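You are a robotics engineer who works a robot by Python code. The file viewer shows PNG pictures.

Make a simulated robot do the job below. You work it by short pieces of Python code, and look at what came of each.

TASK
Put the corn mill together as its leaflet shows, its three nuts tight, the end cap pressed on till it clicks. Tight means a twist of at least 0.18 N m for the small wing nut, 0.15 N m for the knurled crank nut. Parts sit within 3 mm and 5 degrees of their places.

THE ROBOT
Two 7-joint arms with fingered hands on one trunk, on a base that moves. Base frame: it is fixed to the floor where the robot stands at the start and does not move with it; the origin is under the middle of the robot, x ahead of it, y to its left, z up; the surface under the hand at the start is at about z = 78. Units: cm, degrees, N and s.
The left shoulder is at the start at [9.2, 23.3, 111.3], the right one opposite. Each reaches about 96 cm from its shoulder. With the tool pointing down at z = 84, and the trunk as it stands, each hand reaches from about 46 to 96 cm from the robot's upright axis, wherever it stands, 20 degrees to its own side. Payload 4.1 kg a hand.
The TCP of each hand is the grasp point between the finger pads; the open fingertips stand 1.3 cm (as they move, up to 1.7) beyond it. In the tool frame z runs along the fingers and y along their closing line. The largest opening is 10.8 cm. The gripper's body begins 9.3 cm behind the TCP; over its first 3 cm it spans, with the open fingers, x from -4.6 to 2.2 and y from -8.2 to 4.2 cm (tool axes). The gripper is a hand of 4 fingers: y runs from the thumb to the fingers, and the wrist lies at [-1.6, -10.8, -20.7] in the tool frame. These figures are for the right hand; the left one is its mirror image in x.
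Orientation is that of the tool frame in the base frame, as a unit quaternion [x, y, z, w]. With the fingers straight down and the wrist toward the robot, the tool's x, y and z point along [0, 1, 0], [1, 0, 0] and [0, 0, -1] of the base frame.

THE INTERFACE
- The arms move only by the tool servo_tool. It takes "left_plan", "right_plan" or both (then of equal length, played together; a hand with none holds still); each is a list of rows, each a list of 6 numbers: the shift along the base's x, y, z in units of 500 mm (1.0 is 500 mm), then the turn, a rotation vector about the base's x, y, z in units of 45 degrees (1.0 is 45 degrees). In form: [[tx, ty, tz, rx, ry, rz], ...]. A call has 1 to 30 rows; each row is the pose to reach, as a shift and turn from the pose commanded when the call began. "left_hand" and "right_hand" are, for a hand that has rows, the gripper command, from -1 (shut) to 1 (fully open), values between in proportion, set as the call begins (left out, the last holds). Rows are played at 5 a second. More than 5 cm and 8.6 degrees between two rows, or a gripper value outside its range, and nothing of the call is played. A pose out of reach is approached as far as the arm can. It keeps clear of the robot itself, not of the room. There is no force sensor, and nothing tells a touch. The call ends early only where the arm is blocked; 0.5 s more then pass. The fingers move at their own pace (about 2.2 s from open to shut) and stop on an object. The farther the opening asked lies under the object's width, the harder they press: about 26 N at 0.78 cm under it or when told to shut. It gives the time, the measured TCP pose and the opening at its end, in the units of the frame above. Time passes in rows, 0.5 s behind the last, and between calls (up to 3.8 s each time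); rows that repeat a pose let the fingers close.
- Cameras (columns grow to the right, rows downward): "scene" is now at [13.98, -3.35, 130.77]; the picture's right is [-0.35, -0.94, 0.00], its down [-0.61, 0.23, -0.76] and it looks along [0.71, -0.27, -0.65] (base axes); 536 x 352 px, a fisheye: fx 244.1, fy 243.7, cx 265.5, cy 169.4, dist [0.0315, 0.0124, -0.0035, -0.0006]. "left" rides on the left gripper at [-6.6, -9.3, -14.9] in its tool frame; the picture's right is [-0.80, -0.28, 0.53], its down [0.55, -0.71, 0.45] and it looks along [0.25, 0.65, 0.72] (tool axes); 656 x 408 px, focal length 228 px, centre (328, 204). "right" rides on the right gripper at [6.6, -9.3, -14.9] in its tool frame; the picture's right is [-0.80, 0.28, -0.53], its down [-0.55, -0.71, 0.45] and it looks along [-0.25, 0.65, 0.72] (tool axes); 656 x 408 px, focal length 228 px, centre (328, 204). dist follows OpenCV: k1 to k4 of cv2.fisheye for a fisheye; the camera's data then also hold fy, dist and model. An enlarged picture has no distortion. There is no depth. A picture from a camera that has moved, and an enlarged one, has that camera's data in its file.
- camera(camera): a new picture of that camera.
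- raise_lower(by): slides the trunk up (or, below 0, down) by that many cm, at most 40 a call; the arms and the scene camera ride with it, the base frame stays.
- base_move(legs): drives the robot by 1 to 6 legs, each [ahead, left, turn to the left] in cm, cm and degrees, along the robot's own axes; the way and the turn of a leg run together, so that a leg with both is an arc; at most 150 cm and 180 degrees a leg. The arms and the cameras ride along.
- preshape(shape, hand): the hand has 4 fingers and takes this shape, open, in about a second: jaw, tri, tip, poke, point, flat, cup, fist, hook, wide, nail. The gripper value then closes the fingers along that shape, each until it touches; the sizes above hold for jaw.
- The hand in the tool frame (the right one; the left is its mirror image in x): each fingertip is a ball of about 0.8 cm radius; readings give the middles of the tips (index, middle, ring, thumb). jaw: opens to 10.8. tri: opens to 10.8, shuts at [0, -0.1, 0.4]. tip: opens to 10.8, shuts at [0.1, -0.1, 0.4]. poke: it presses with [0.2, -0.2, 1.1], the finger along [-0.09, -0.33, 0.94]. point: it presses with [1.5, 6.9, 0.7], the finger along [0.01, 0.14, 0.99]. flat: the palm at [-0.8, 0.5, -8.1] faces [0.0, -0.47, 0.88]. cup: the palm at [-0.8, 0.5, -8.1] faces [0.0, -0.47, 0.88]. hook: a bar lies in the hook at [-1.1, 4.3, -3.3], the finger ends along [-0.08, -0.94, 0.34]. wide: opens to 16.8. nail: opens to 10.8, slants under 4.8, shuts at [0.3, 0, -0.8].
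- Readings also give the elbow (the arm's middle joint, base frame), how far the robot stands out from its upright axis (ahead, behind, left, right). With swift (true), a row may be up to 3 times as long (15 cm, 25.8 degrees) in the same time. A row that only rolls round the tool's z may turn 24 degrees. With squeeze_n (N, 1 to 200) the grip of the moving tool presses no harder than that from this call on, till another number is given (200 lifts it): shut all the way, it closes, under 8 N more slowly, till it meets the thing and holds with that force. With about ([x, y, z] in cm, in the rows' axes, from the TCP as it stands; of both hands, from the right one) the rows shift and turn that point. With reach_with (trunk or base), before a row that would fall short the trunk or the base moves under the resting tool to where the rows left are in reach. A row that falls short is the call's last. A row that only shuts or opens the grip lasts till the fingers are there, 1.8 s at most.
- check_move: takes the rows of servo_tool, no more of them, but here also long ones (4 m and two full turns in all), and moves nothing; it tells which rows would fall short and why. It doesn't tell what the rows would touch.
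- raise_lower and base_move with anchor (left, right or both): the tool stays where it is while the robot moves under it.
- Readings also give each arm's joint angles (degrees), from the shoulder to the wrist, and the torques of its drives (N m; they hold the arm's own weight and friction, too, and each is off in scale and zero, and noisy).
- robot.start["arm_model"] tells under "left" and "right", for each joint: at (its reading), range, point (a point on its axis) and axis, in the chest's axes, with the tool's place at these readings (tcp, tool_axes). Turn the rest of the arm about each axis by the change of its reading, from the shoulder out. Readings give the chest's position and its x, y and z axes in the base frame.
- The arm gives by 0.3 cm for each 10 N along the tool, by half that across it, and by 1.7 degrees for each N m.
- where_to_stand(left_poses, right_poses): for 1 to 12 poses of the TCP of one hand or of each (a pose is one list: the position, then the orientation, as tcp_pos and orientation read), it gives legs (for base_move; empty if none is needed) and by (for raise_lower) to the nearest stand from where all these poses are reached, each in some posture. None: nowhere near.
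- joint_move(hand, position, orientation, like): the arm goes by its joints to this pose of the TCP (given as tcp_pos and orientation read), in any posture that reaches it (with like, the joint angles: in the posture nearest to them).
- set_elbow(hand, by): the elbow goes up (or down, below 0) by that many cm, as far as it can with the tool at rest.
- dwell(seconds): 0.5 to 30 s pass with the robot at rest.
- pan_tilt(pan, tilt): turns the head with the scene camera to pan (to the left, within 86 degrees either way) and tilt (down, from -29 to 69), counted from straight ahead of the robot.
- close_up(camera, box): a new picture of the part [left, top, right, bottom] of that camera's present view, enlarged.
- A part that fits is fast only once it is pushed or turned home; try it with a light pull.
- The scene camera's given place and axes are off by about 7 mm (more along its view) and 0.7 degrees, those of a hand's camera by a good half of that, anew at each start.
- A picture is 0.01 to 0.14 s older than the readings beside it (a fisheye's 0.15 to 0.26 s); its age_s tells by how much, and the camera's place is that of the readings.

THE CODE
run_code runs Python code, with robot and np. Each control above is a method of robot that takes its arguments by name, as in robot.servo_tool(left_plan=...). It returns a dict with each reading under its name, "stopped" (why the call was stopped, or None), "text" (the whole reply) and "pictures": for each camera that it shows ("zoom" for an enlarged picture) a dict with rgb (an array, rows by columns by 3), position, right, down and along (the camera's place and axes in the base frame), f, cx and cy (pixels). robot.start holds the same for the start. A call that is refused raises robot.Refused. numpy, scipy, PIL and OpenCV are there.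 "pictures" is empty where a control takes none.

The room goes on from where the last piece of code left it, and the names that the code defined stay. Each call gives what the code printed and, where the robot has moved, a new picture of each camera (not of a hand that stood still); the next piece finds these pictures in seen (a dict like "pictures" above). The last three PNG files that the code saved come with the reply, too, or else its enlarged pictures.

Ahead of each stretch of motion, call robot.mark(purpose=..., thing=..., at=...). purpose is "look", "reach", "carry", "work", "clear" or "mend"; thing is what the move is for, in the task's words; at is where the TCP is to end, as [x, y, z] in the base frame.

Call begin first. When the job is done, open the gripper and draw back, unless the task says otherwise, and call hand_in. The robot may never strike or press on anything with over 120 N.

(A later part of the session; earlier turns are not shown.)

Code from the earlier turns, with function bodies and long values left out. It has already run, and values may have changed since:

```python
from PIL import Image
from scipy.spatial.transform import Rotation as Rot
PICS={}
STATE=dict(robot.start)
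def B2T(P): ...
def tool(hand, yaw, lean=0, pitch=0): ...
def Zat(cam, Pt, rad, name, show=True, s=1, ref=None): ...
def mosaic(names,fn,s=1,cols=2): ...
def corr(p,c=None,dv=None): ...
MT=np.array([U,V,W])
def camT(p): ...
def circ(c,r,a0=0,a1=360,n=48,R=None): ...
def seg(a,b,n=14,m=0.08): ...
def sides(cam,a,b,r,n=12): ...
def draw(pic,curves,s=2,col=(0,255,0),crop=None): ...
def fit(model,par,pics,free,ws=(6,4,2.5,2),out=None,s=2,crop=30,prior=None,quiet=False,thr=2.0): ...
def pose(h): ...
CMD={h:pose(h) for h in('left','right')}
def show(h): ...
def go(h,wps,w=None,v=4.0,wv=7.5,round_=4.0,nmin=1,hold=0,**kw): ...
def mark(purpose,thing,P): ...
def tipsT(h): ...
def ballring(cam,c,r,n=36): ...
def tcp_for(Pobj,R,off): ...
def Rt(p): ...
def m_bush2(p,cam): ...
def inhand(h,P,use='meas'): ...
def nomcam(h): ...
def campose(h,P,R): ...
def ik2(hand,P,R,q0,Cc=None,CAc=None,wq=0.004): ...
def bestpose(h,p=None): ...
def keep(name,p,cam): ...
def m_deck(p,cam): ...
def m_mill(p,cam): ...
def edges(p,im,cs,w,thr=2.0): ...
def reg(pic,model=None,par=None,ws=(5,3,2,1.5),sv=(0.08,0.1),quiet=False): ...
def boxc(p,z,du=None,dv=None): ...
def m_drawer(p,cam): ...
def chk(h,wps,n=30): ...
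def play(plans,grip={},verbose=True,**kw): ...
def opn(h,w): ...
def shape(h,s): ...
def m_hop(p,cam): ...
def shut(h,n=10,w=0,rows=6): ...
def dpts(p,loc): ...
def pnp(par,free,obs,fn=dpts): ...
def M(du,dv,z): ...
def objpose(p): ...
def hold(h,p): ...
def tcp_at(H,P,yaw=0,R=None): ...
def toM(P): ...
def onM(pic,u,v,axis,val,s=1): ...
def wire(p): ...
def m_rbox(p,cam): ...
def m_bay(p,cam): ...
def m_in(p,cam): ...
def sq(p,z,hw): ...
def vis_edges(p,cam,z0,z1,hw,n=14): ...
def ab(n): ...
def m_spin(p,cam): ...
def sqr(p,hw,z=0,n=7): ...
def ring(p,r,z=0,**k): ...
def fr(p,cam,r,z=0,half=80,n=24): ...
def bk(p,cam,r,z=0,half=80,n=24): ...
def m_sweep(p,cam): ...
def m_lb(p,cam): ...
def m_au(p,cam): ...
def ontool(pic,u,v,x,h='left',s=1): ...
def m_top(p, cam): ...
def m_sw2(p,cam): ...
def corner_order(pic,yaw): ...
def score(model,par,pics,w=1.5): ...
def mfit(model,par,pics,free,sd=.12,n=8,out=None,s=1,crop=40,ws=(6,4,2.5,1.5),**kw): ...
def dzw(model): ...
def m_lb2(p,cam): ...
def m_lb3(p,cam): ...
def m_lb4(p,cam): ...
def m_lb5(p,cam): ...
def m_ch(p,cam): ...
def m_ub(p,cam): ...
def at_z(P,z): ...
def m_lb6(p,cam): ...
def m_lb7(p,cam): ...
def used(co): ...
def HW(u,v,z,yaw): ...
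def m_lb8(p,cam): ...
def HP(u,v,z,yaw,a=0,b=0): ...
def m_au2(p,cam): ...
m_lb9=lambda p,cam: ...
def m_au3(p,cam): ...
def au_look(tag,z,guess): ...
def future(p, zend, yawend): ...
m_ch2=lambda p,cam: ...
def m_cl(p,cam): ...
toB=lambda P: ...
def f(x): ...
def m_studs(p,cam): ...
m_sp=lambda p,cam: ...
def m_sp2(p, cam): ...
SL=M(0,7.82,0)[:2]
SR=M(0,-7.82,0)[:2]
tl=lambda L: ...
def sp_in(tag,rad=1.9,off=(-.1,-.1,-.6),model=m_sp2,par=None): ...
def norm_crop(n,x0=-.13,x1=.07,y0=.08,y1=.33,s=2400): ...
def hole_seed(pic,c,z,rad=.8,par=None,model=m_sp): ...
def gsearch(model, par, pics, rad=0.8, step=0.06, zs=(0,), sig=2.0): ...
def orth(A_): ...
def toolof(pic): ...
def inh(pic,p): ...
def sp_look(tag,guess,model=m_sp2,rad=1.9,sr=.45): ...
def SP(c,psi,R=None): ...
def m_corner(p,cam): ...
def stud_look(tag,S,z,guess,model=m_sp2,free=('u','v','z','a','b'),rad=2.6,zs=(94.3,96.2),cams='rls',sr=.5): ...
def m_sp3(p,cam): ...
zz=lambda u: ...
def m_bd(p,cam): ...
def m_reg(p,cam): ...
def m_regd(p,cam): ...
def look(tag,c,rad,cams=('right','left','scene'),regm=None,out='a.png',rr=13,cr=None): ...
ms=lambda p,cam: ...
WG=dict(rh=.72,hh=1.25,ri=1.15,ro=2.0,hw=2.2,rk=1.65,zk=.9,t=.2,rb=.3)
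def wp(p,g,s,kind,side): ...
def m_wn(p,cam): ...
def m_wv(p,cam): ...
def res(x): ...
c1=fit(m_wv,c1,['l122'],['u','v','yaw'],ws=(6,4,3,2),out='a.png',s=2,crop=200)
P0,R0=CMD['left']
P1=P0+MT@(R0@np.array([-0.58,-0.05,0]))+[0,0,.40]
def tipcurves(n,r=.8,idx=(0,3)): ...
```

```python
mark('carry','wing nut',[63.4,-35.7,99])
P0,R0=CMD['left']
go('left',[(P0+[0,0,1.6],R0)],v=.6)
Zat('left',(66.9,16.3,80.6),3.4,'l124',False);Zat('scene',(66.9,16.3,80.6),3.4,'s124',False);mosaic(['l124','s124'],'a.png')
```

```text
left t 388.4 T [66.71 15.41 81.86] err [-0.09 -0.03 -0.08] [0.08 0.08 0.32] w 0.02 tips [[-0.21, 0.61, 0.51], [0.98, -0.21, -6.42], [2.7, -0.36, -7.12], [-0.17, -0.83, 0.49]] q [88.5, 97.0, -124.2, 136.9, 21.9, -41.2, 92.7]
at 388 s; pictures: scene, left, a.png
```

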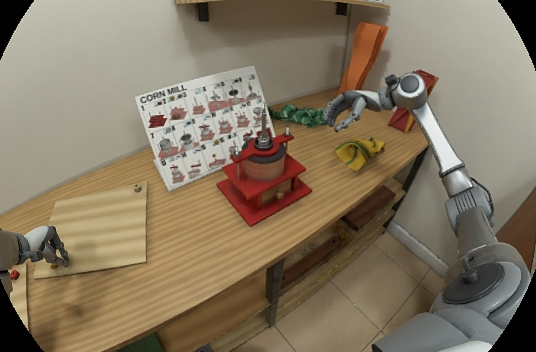

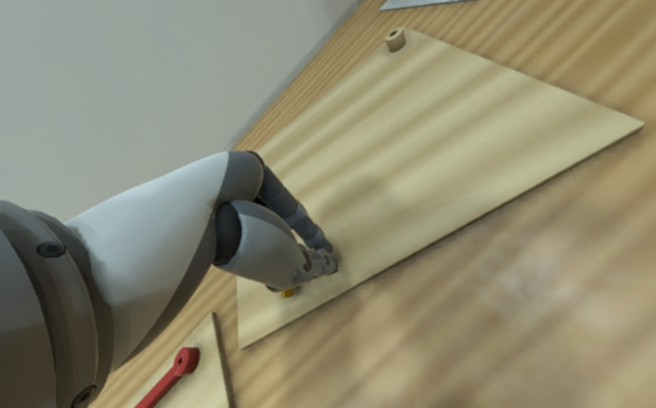

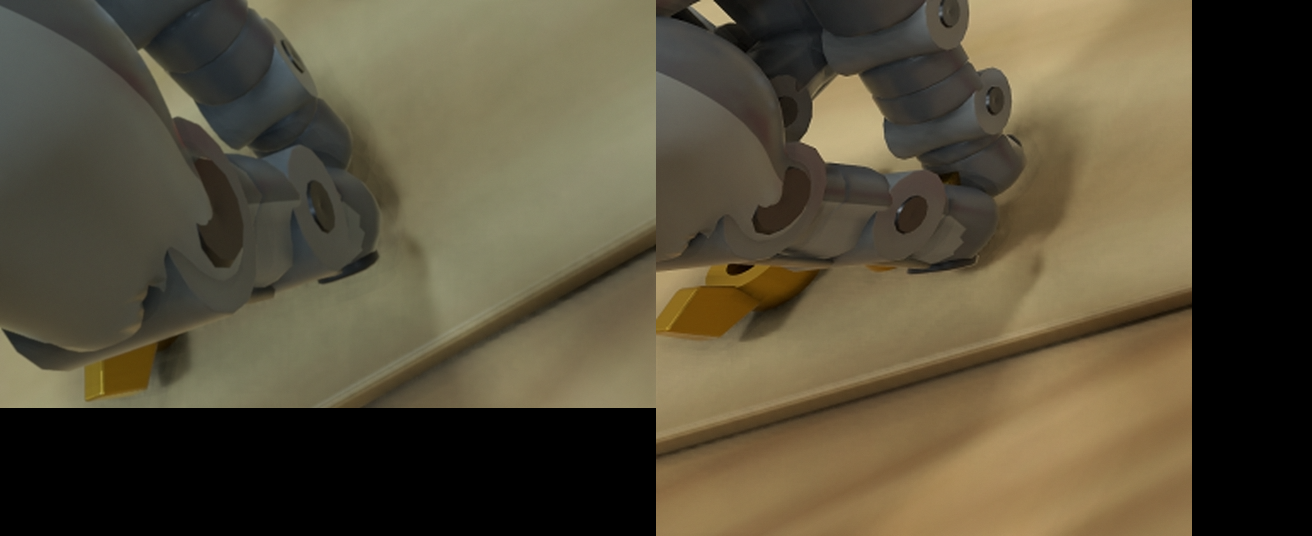

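```python
NH=np.array([1.22,-0.12,1.78])
for S_,nm in((SL,'L'),(SR,'R')):
  for y1 in (20,45,70,-100,-120,-140):
    R1=tool('left',-16);c=np.array([S_[0],S_[1],97.0]);print(nm,y1,end=' ')
    wps=[(np.array([66,0,105.]),R1),(tcp_for(c,R1,NH),R1)]+[(tcp_for(c,tool('left',y),NH),tool('left',y)) for y in np.linspace(-16,y1,5)[1:]]
    chk('left',wps)
```

```text
L 20 11 rows: every row is in reach
L 45 11 rows: every row is in reach
L 70 15 rows: every row is in reach
L -100 15 rows: every row is in reach
L -120 15 rows: every row is in reach
L -140 15 rows: every row is in reach
R 20 13 rows: left hand would fall short: row 12, 13 (row 12: the arm would meet the robot's body; short by 0.2 cm and 7.0 degrees; no clear posture reaches the last pose from here; it does with the base 0.0 cm ahead and -10.0 to the left; it does with the tool turned by [-22.0, -21.0, 0.0] degrees about the base axes; with reach_with the robot looks for a place from which the rows are in reach)
R 45 13 rows: left hand would fall short: row 11, 12, 13 (row 11: the arm would meet the robot's body; short by 0.2 cm and 11.0 degrees; no clear posture reaches the last pose from here; it does with the base 0.0 cm ahead and -20.0 to the left; with reach_with the robot looks for a place from which the rows are in reach)
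R 70 17 rows: left hand would fall short: row 12, 13, 14, 15, 16, 17 (row 12: the arm would meet the robot's body; short by 0.2 cm and 10.0 degrees; no clear posture reaches the last pose from here; it does with the base 14.1 cm ahead and -14.1 to the left; with reach_with the robot looks for a place from which the rows are in reach)
R -100 17 rows: every row is in reach
R -120 17 rows: every row is in reach
R -140 17 rows: left hand would fall short: row 17 (row 17: the arm is stretched; short by 0.3 cm and 16.0 degrees; no clear posture reaches the last pose from here; it does with the base 7.1 cm ahead and -7.1 to the left; it does with the tool turned by [-28.0, -9.0, 0.0] degrees about the base axes; with reach_with the robot looks for a place from which the rows are in reach)
at 388 s; pictures: scene
```

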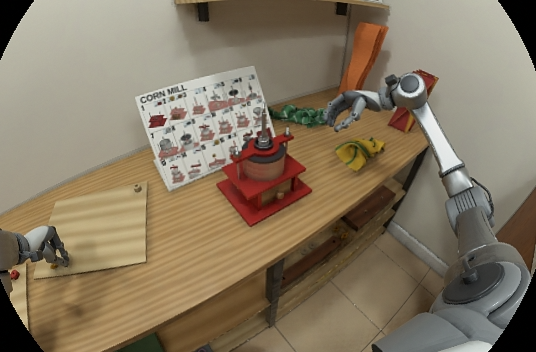

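```python
P0,R0=CMD['left']
R1=tool('left',30);Ph=tcp_for([SL[0],SL[1],97.9],R1,NH)
wps=[(P0+[0,-1,7],R0),(np.array([66,-12,101.]),tool('left',5)),(Ph+[0,3,2.0],R1),(Ph,R1)]
chk('left',wps)
mark('carry','wing nut',Ph)
go('left',wps,v=3.6,round_=3,hold=1)
look('125',(SL[0],SL[1],98),3.2,cams=('right','scene'))
```

```text
8 rows: every row is in reach
left t 393.7 T [ 64.04 -36.64  99.54] err [-0.05  0.03 -0.14] [ 0.07 -0.15 -0.47] w 0.02 tips [[-0.21, 0.61, 0.51], [0.98, -0.21, -6.42], [2.7, -0.36, -7.12], [-0.17, -0.83, 0.49]] q [128.2, 11.8, -105.1, 85.7, 103.3, -84.7, 134.3]
r125 [-0.04 -0.01 -0.02 -0.09  0.19 -0.04] s125 [-0.08 -0.03 -0.16 -0.04 -0.05  0.05]
at 394 s; pictures: scene, left, a.png
```

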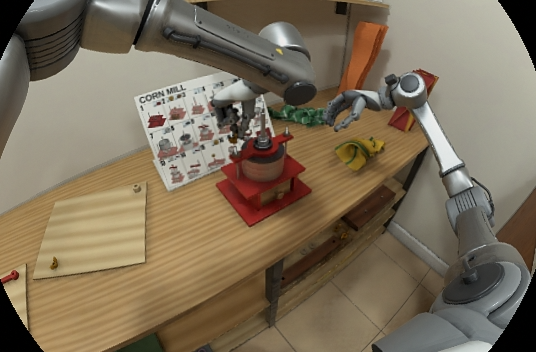

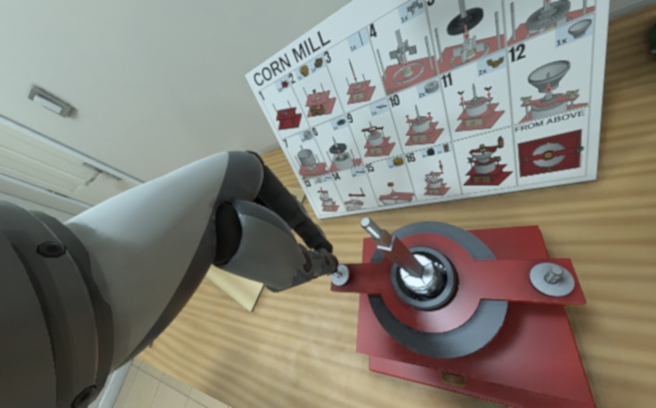

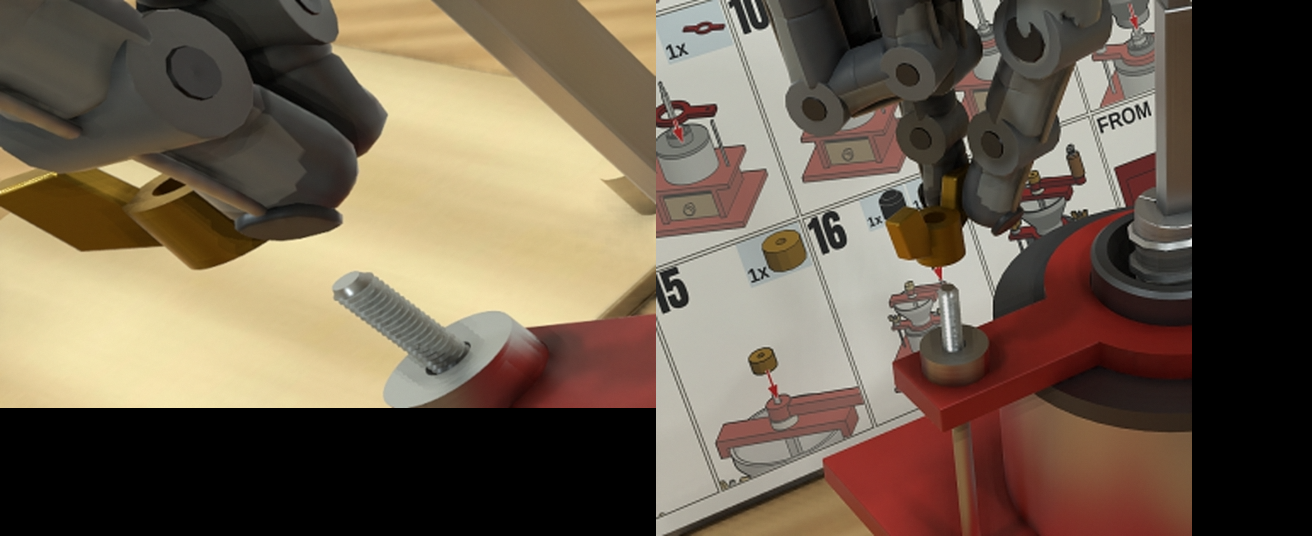

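```python
def zz(tag,c,rad,cams=('right','scene')):
    for cam in cams: Zat(cam,c,rad,cam[0]+tag,False)
    mosaic([c_[0]+tag for c_ in cams],'a.png')
Zat('right',(SL[0]-.3,SL[1]+.5,97.9),2.6,'r125b',False);Zat('scene',(SL[0],SL[1],97.7),2.6,'s125b',False)
def m_st(p,cam):
    c=np.array([p['u'],p['v'],p['z']]);cs=sides(cam,c+[0,0,-.2],c+[0,0,-1.3],.285,10)
    if not p.get('notip'): cs.append(bk(dict(p,yaw=0),cam,.22,0,70,8))
    q=dict(u=p['u']+p.get('su',0),v=p['v']+p.get('sv',0),z=p['z'])
    return cs
def m_stsp(p,cam):
    q=dict(u=p['u']+p.get('su',0),v=p['v']+p.get('sv',0),z=p['z']-p.get('h',2.02))
    return m_st(p,cam)+[fr(q,cam,1.0,0,120,24)]
def wcurves(p,cam,s,full=True):
    g=WG;R=Rt(p);c=R.T@(cam-np.array([p['u'],p['v'],p['z']]));K=lambda r,y,z: dpts(p,[[s*r,y*g['t'],z]])[0]
    poly=np.array([[.62,g['hh']],[g['ri'],g['hw']],[g['ro'],g['hw']],[g['rk'],g['zk']],[.68,g['z0']]]);cs=[];sd=np.sign(c[1])
    for i in range(4):
        a,b=poly[i],poly[i+1];n=np.array([-(b-a)[1],(b-a)[0]]);vis=n@(np.array([s*c[0],c[2]])-a)>0
        y=-sd if vis else sd;cs.append(seg(K(a[0],y,a[1]),K(b[0],y,b[1]),8,.15))
    for i in (1,2,3):
        a,b,d=poly[i-1],poly[i],poly[i+1];v=[np.array([-(q-p_)[1],(q-p_)[0]])@(np.array([s*c[0],c[2]])-p_)>0 for p_,q in((a,b),(b,d))]
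        if v[0]!=v[1]: cs.append(seg(K(b[0],1,b[1]),K(b[0],-1,b[1]),4,.25))
    return cs
WG['z0']=.2
def m_wh(p,cam):
    g=WG;cs=wcurves(p,cam,1);R=Rt(p);c=R.T@(cam-np.array([p['u'],p['v'],p['z']]));az=np.degrees(np.arctan2(c[1],c[0]))
    top=dpts(p,[[0,0,g['hh']]])[0];bot=dpts(p,[[0,0,0]])[0]
    if cam[2]>122:
        cs+=[circ(top,g['rb'],0,360,16,R),circ(top,g['rh'],25,100,8,R),circ(bot,g['rh'],az-20,az+75,10,R)]
    else:
        cs+=[circ(top,g['rh'],-15+az-100,az-10,10,R),circ(bot,g['rh'],az-80,az+10,10,R)]
    return cs
P,R=pose('left');c=P+MT@(R@NH)
n1=dict(u=c[0],v=c[1],z=c[2],yaw=116,a=0,b=0,dz=0)
st=fit(dzw(m_stsp),dict(u=SL[0],v=SL[1],z=96.65,dz=0,su=0,sv=0),['r125b','s125b'],['u','v','z','dz','su','sv'],ws=(8,5,3,2),out='b.png',s=2,prior=dict(dz=(0,.2),su=(0,.05),sv=(0,.05)))
n1['dz']=st['dz']
mosaic([draw(n,dzw(m_wh)(n1,camT(corr(n))),1) for n in('r125b','s125b')],'a.png')
```

```text
{'u': 63.4, 'v': -35.7, 'z': 96.66, 'dz': -0.02, 'su': -0.01, 'sv': 0.0} med px 0.26
at 394 s; pictures: b.png, a.png
```

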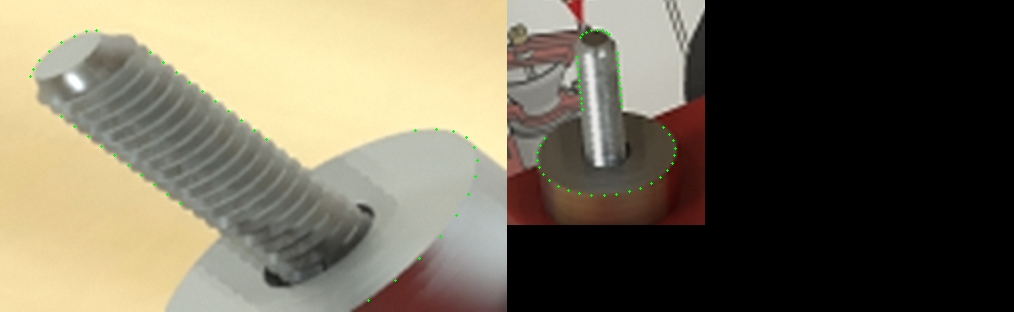

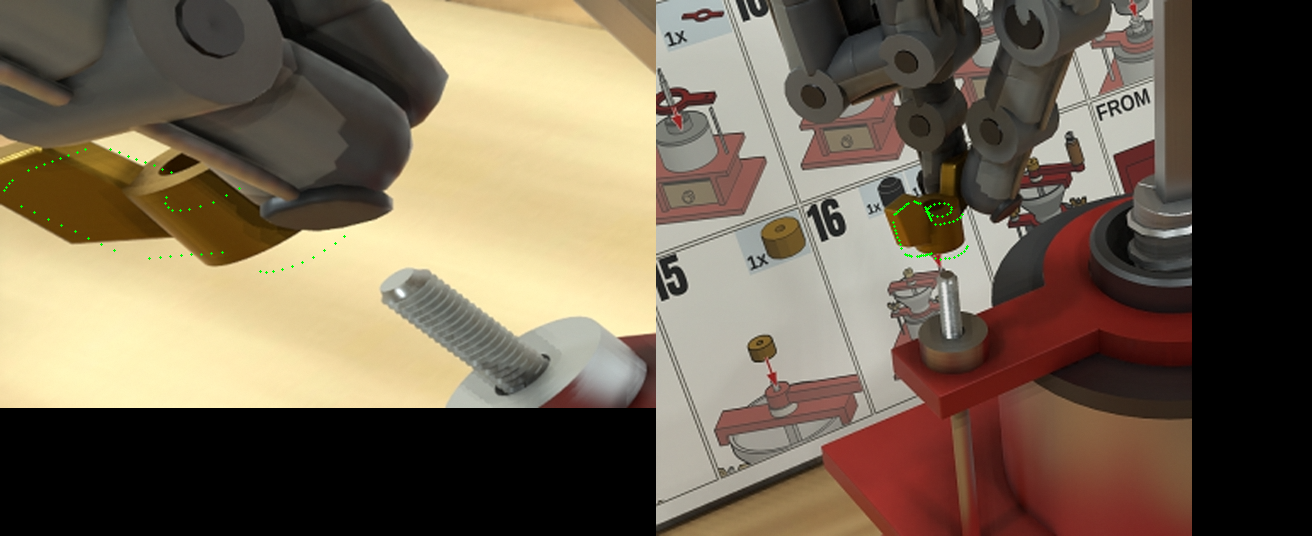

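```python
Zat('right',(SL[0]-.7,SL[1]+.8,98.6),2.3,'r125c',False);Zat('scene',(SL[0]-.2,SL[1]+.2,98.5),2.2,'s125c',False)
pp=['r125c','s125c']
n2=gsearch(dzw(m_wh),n1,pp,rad=.6,step=.05,zs=np.arange(-.3,.51,.1))
n2=fit(dzw(m_wh),n2,pp,['u','v','z','yaw','a','b'],ws=(8,6,4,3,2),out='a.png',s=2,crop=120,prior=dict(a=(0,5),b=(0,5)))
print(inhand('left',[n2['u'],n2['v'],n2['z']]))
```

```text
Traceback (most recent call last):
  File "code227", line 5, in <module>
    n2=fit(dzw(m_wh),n2,pp,['u','v','z','yaw','a','b'],ws=(8,6,4,3,2),out='a.png',s=2,crop=120,prior=dict(a=(0,5),b=(0,5)))
  File "code15", line 47, in fit
    x0=np.array([par[k] for k in free],float);so=least_squares(res,x0,loss='soft_l1',f_scale=.5,max_nfev=20);par.update(zip(free,map(float,so.x)))
                                                 ~~~~~~~~~~~~~^^^^^^^^^^^^^^^^^^^^^^^^^^^^^^^^^^^^^^^^^^^^^^
  File "code15", line 43, in res
    r=[((pj(p,np.vstack(model(pp,camT(p))))-E)*N).sum(1)*ok for p,(E,N,ok) in zip(ps,data)]
         ~~~~~~~~~~~~~~~~~~~~~~~~~~~~~~~~~~^~
ValueError: operands could not be broadcast together with shapes (70,2) (74,2)
at 394 s; pictures: 1304_zoom.png, 1306_zoom.png
```

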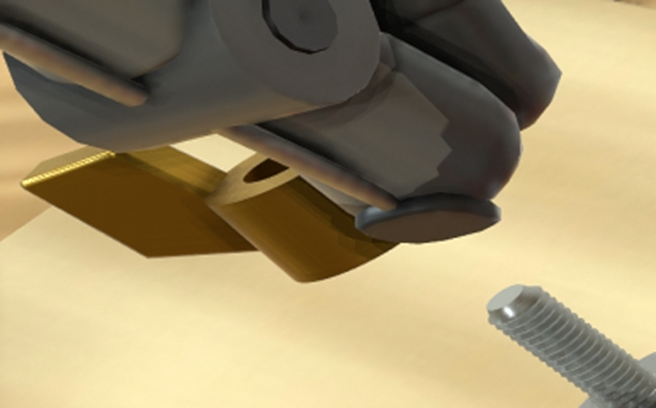

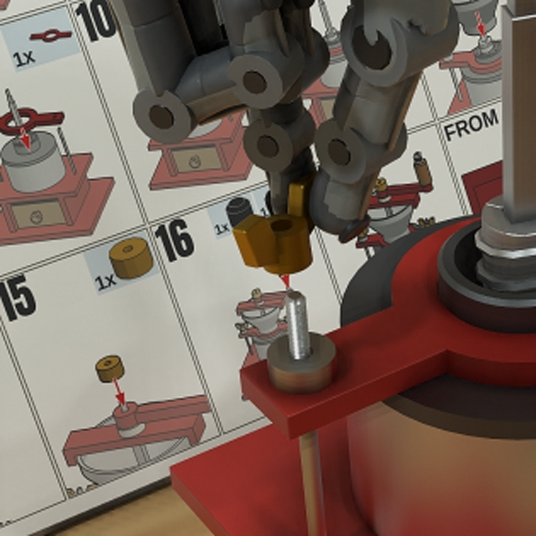

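```python
def wcurves(p,cam,s,skip=()):
    g=WG;q0=p.get('ref',p);c=Rt(q0).T@(cam-np.array([q0['u'],q0['v'],q0['z']]));K=lambda r,y,z: dpts(p,[[s*r,y*g['t'],z]])[0]
    poly=np.array([[.62,g['hh']],[g['ri'],g['hw']],[g['ro'],g['hw']],[g['rk'],g['zk']],[.68,g['z0']]]);cs=[];sd=np.sign(c[1])
    for i in range(4):
        a,b=poly[i],poly[i+1];n=np.array([-(b-a)[1],(b-a)[0]]);vis=n@(np.array([s*c[0],c[2]])-a)>0
        y=-sd if vis else sd
        if i not in skip: cs.append(seg(K(a[0],y,a[1]),K(b[0],y,b[1]),8,.15))
    for i in (1,2,3):
        a,b,d=poly[i-1],poly[i],poly[i+1];v=[np.array([-(q-p_)[1],(q-p_)[0]])@(np.array([s*c[0],c[2]])-p_)>0 for p_,q in((a,b),(b,d))]
        if v[0]!=v[1]: cs.append(seg(K(b[0],1,b[1]),K(b[0],-1,b[1]),4,.25))
    return cs
def m_wh(p,cam):
    g=WG;R=Rt(p);c=R.T@(cam-np.array([p['u'],p['v'],p['z']]));az=np.degrees(np.arctan2(c[1],c[0]))
    top=dpts(p,[[0,0,g['hh']]])[0];bot=dpts(p,[[0,0,0]])[0];sd=sides(cam,bot,top,g['rh'],8)
    if cam[2]>122:
        cs=wcurves(p,cam,1,skip=(0,))+[circ(top,g['rb'],0,360,16,R),circ(top,g['rh'],25,100,8,R),circ(bot,g['rh'],az-40,az+75,10,R),sd[p.get('sds',0)]]
    else:
        cs=wcurves(p,cam,1)+[circ(top,g['rh'],az-140,az-20,10,R),circ(top,g['rb'],az-130,az-30,8,R),circ(bot,g['rh'],az-80,az+10,10,R),sd[p.get('sdr',1)]]
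    return cs
n2=dict(n2);n2['ref']=dict(n1)
n2=fit(dzw(m_wh),n2,pp,['u','v','z','yaw','a','b'],ws=(8,6,4,3,2),out='a.png',s=3,crop=90,prior=dict(a=(0,5),b=(0,5)))
print(inhand('left',[n2['u'],n2['v'],n2['z']]))
```

```text
{'u': 63.15, 'v': -35.42, 'z': 98.05, 'yaw': 117.11, 'a': -0.09, 'b': 6.42} med px 0.27
[ 1.5  -0.18  1.49]
at 394 s; pictures: none, as the robot has not moved
```

```python
mosaic([draw(n,dzw(m_wh)(n2,camT(corr(n))),s_,crop=60) for n,s_ in(('r125c',2),('s125c',6))],'a.png')
```

```text
at 394 s; pictures: a.png
```

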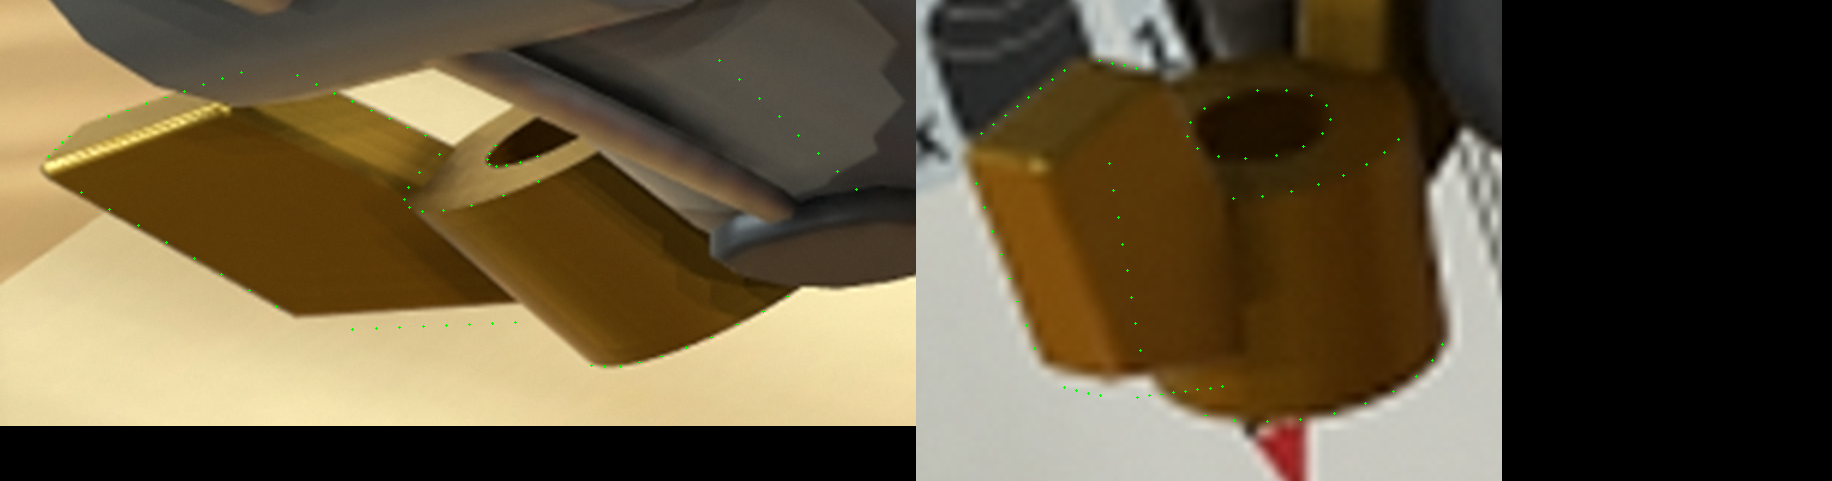

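```python
WG.update(zk=.69,z0=.32,rk=1.57)
n2.update(sds=1,sdr=0)
n3=fit(dzw(m_wh),n2,pp,['u','v','z','yaw','a','b'],ws=(4,3,2,2),prior=dict(a=(0,8),b=(0,8)))
mosaic([draw(n,dzw(m_wh)(n3,camT(corr(n))),s_,crop=60) for n,s_ in(('r125c',2),('s125c',6))],'a.png')
print(inhand('left',[n3['u'],n3['v'],n3['z']]))
```

```text
{'u': 63.15, 'v': -35.42, 'z': 98.05, 'yaw': 116.7, 'a': -0.13, 'b': 6.16} med px 0.25
[ 1.49 -0.18  1.49]
at 394 s; pictures: a.png
```

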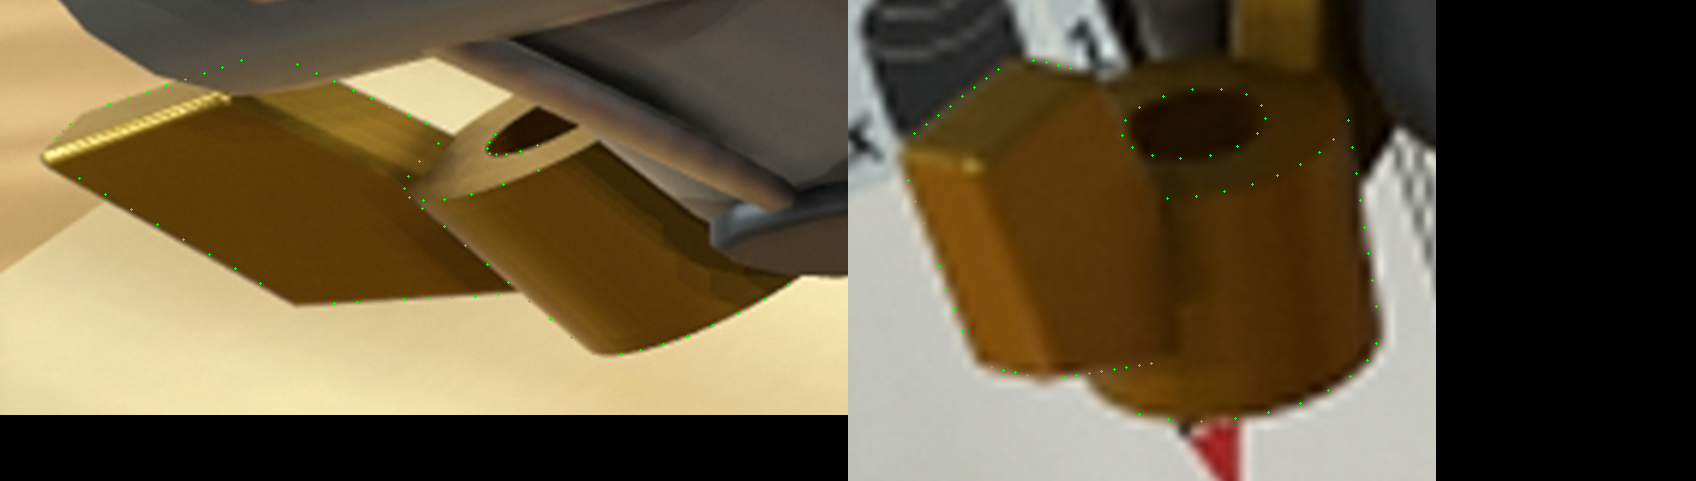

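```python
H=hold('left',n3);stL=st
P,R=HP(st['u'],st['v'],96.9,116.7)
Pm,Rm=HP(st['u'],st['v'],97.6,116.7)
go('left',[(Pm,Rm),(P,R)],v=.5,wv=3,round_=.4)
def nutlook(tag,guess,c=None,free=('u','v','z','yaw','a','b'),gs=.3,model=None,rad=2.4):
    model=m_wh if model is None else model
    c=(guess['u'],guess['v'],guess['z']+.6) if c is None else c
    look(tag,c,rad,cams=('right','scene'),out='b.png');pp=['r'+tag,'s'+tag];g=dict(guess);g['ref']={k:v for k,v in guess.items() if k!='ref'}
    if gs: g=gsearch(dzw(model),g,pp,rad=gs,step=.04,zs=np.arange(-gs,gs+.01,.08))
    g=fit(dzw(model),g,pp,list(free),ws=(5,4,3,2,2),prior=dict(a=(0,8),b=(0,8)))
    mosaic([draw(n,dzw(model)(g,camT(corr(n))),s_,crop=110) for n,s_ in zip(pp,(2,4))],'a.png');return g
n4=nutlook('126',dict(n3,u=st['u'],v=st['v'],z=96.9,a=0,b=0))
```

```text
left t 395.4 T [ 64.15 -36.92  98.59] err [-0.01  0.02 -0.02] [0.18 0.1  0.04] w 0.02 tips [[-0.21, 0.61, 0.51], [0.98, -0.21, -6.42], [2.7, -0.36, -7.12], [-0.17, -0.83, 0.49]] q [129.1, 10.0, -107.5, 88.5, 99.4, -84.0, 140.3]
r126 [-0.04 -0.01 -0.03 -0.09  0.21 -0.03] s126 [-0.12 -0.02 -0.15 -0.03 -0.01  0.05] 
{'u': 63.44, 'v': -35.56, 'z': 96.85, 'yaw': 117.35, 'a': 0.39, 'b': 0.19} med px 0.42
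at 395 s; pictures: scene, left, b.png, a.png
```

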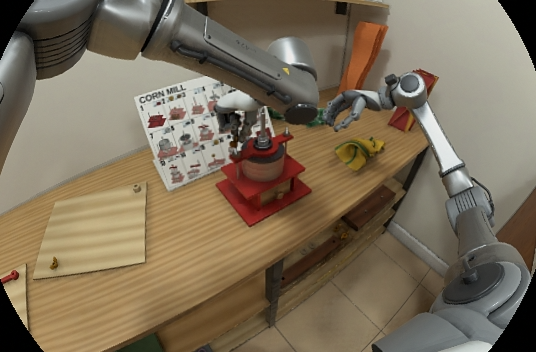

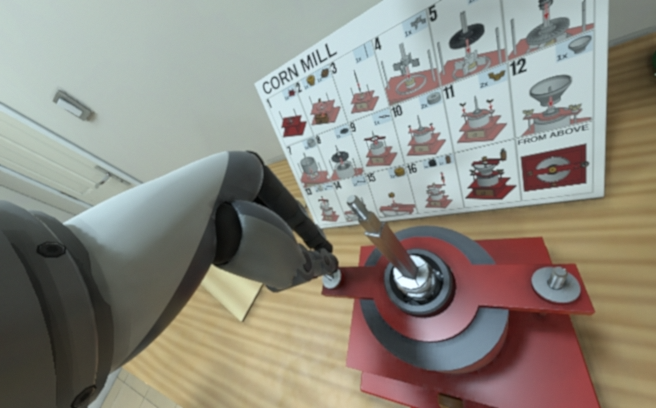

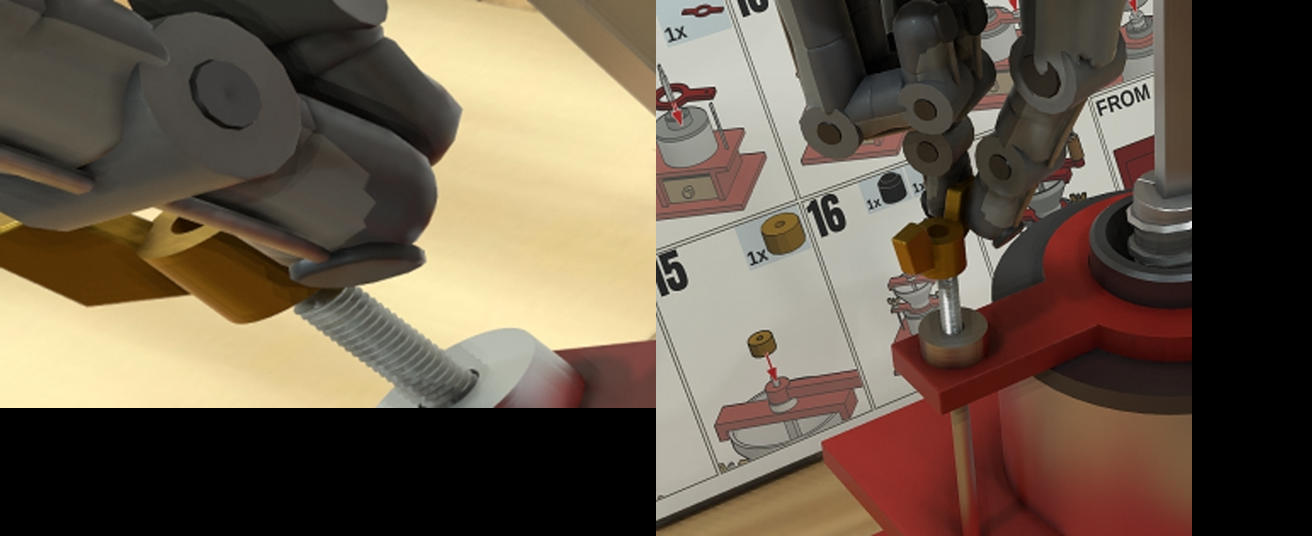

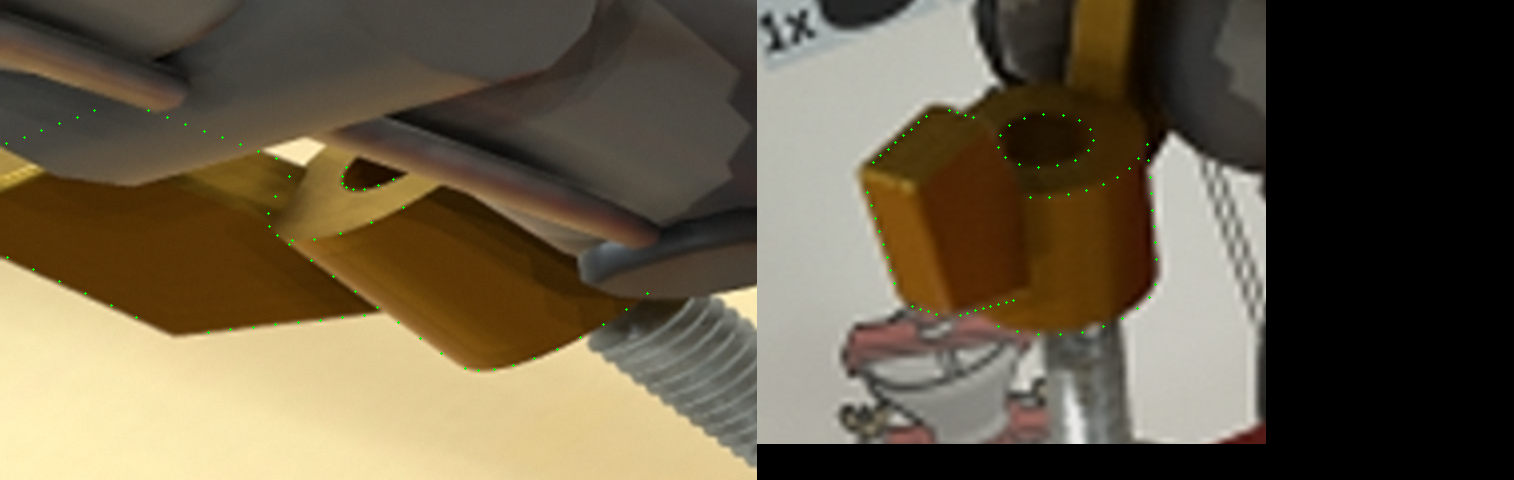

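```python
H=hold('left',n4)
ps=[HP(st['u'],st['v'],z,117.3) for z in (96.83,96.78,96.68,96.56,96.44,96.35,96.35)]
play({'left':ps})
print(STATE['left_joint torques'] if 'left_joint torques' in STATE else [k for k in STATE])
n5=nutlook('127',dict(n4,u=st['u'],v=st['v'],z=96.45),c=(st['u']-.3,st['v']+.5,97.2))
```

```text
left t 397.3 T [ 64.16 -37.12  98.12] err [ 0.04 -0.06 -0.  ] [0.13 0.08 0.06] w 0.02 tips [[-0.21, 0.61, 0.51], [0.98, -0.21, -6.42], [2.7, -0.36, -7.12], [-0.1, -0.75, 0.31]] q [128.8, 9.7, -107.6, 88.7, 98.8, -83.6, 141.3]
[20.88, 15.92, 5.0, -6.59, -1.58, -0.5, 0.28]
r127 [-0.03 -0.01 -0.02 -0.09  0.17 -0.05] s127 [-0.09 -0.05 -0.16 -0.06 -0.03  0.03] 
{'u': 63.44, 'v': -35.73, 'z': 96.45, 'yaw': 117.15, 'a': 0.27, 'b': 0.26} med px 0.25
at 397 s; pictures: scene, left, b.png, a.png
```

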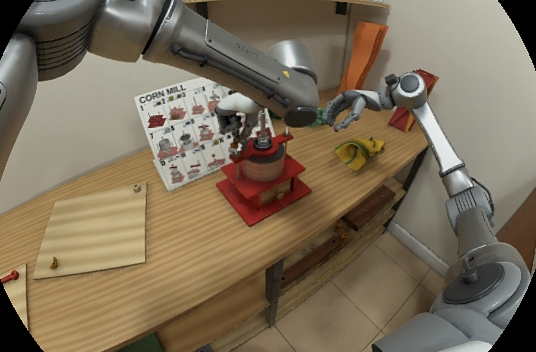

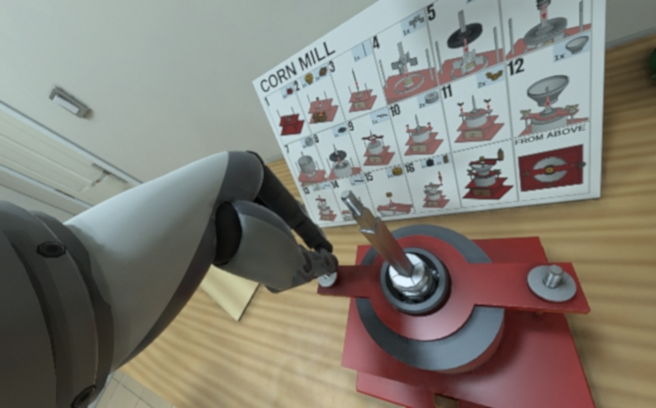

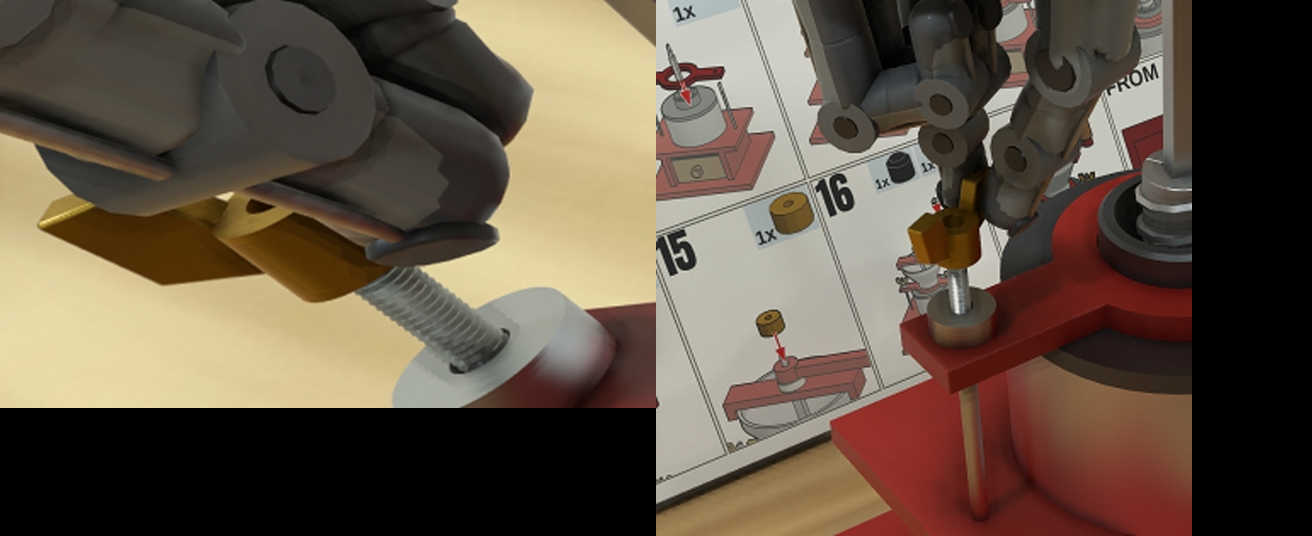

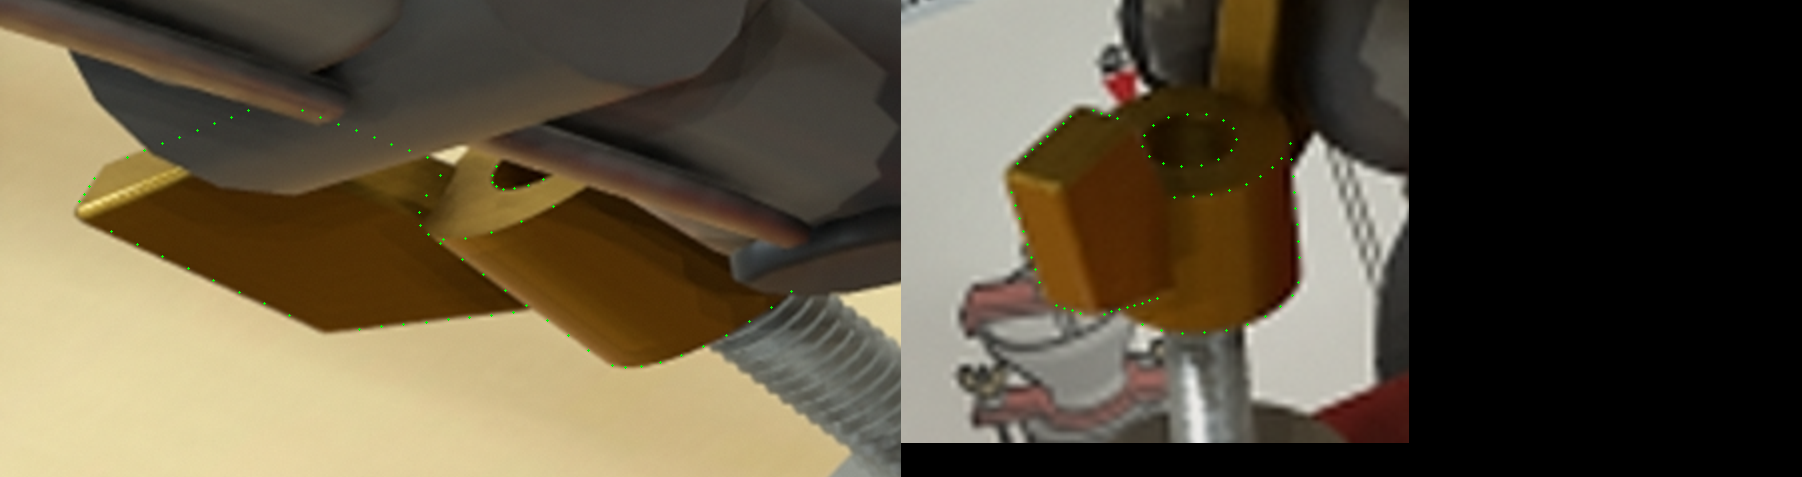

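```python
ps=[HP(st['u'],st['v'],z,117.3) for z in (96.25,96.15,96.05,96.05)]
play({'left':ps});print(STATE['left_joint torques'])
n6=nutlook('128',dict(n5,z=96.3),c=(st['u']-.3,st['v']+.5,97.0))
```

```text
left t 398.6 T [ 64.02 -37.05  97.69] err [-0.1   0.01 -0.13] [0.13 0.08 0.06] w 0.02 tips [[-0.21, 0.61, 0.51], [0.98, -0.21, -6.42], [2.7, -0.36, -7.12], [-0.1, -0.75, 0.31]] q [128.6, 9.6, -107.7, 88.9, 98.6, -83.5, 141.6]
[20.34, 15.63, 4.83, -6.49, -1.52, -0.55, 0.25]
r128 [-0.03 -0.01 -0.02 -0.08  0.17 -0.04] s128 [-0.11 -0.03 -0.17 -0.05 -0.02  0.04] 
{'u': 63.39, 'v': -35.73, 'z': 96.09, 'yaw': 117.32, 'a': 0.45, 'b': 0.25} med px 0.28
at 399 s; pictures: scene, left, b.png, a.png
```

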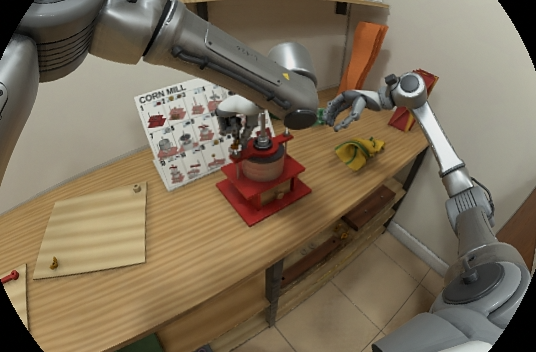

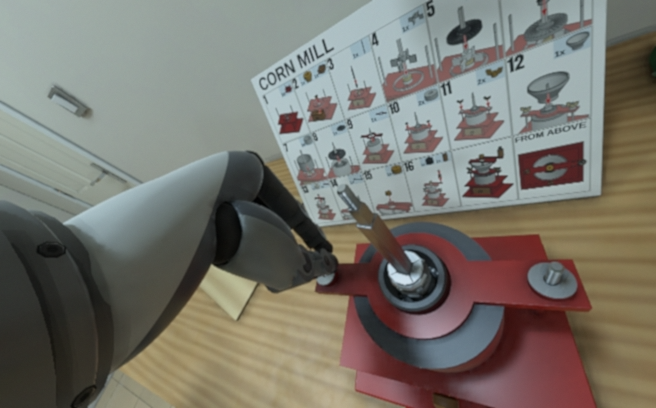

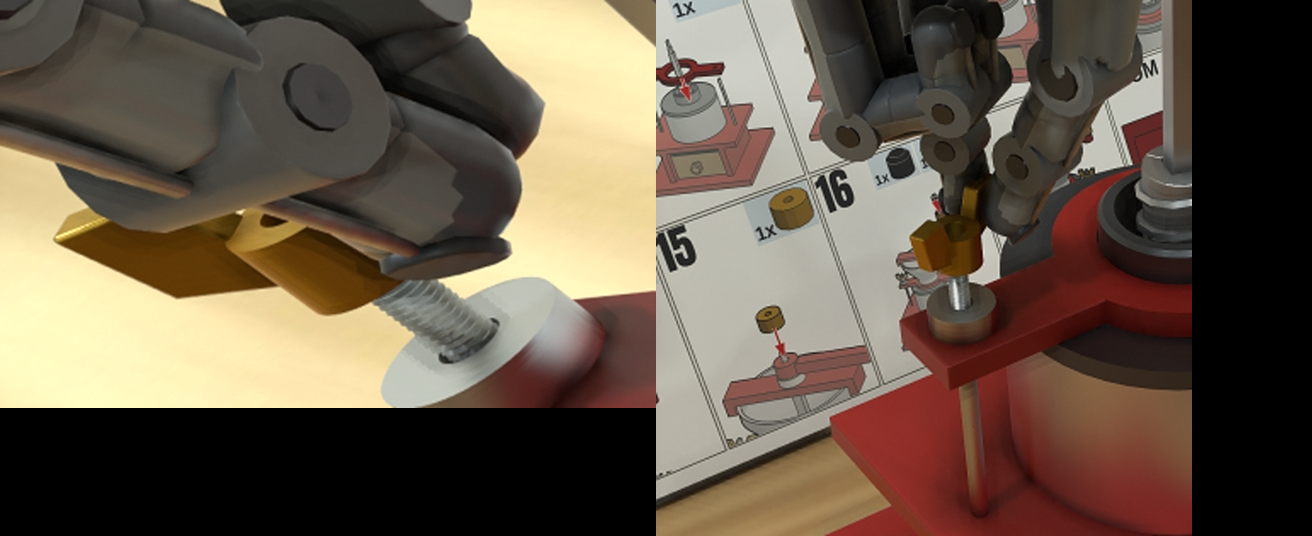

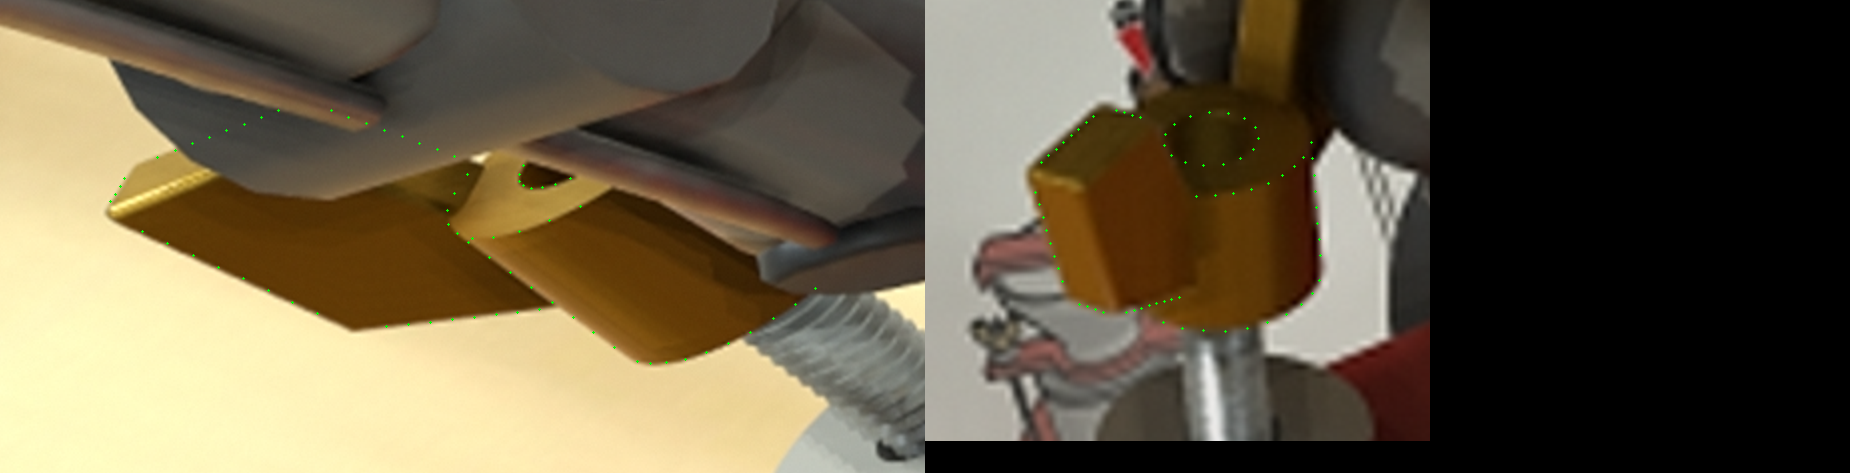

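```python
def nutz(tag,g,model=m_wh):
    Zat('right',(g['u']-.3,g['v']+.5,g['z']+.8),2.4,'r'+tag,False);g=dict(g);g['ref']={k:v for k,v in g.items() if k!='ref'}
    g=gsearch(dzw(model),g,['r'+tag],rad=0,step=1,zs=np.arange(-.3,.45,.02));return fit(dzw(model),g,['r'+tag],['z','yaw'],ws=(4,3,2))
g=dict(n6)
for z in (95.75,95.45,95.2,95.0,94.8):
    play({'left':[HP(st['u'],st['v'],z+.12,117.3),HP(st['u'],st['v'],z,117.3)]},verbose=False)
    g=nutz('129',dict(g,z=z+.05));P,R=pose('left');print(z,round(g['z'],2),P-CMD['left'][0],STATE['left_joint torques'],STATE['left_fingertips'][0],STATE['left_fingertips'][3])
    if g['z']-z>.17: break
n7=nutlook('130',g,c=(st['u']-.3,st['v']+.5,g['z']+.6))
```

```text
{'z': 95.97, 'yaw': 117.15} med px 0.51
95.75 95.97 [0.04 0.01 0.08] [20.51, 15.73, 4.99, -6.21, -1.58, -0.47, 0.3] [-0.21, 0.61, 0.51] [-0.15, -0.87, 0.35]
r130 [-0.03 -0.03 -0.03 -0.14  0.2  -0.02] s130 [-0.11 -0.04 -0.14 -0.04 -0.03  0.04] 
{'u': 63.45, 'v': -35.73, 'z': 95.87, 'yaw': 117.62, 'a': 1.05, 'b': -0.6} med px 0.47
at 399 s; pictures: scene, b.png, a.png
```

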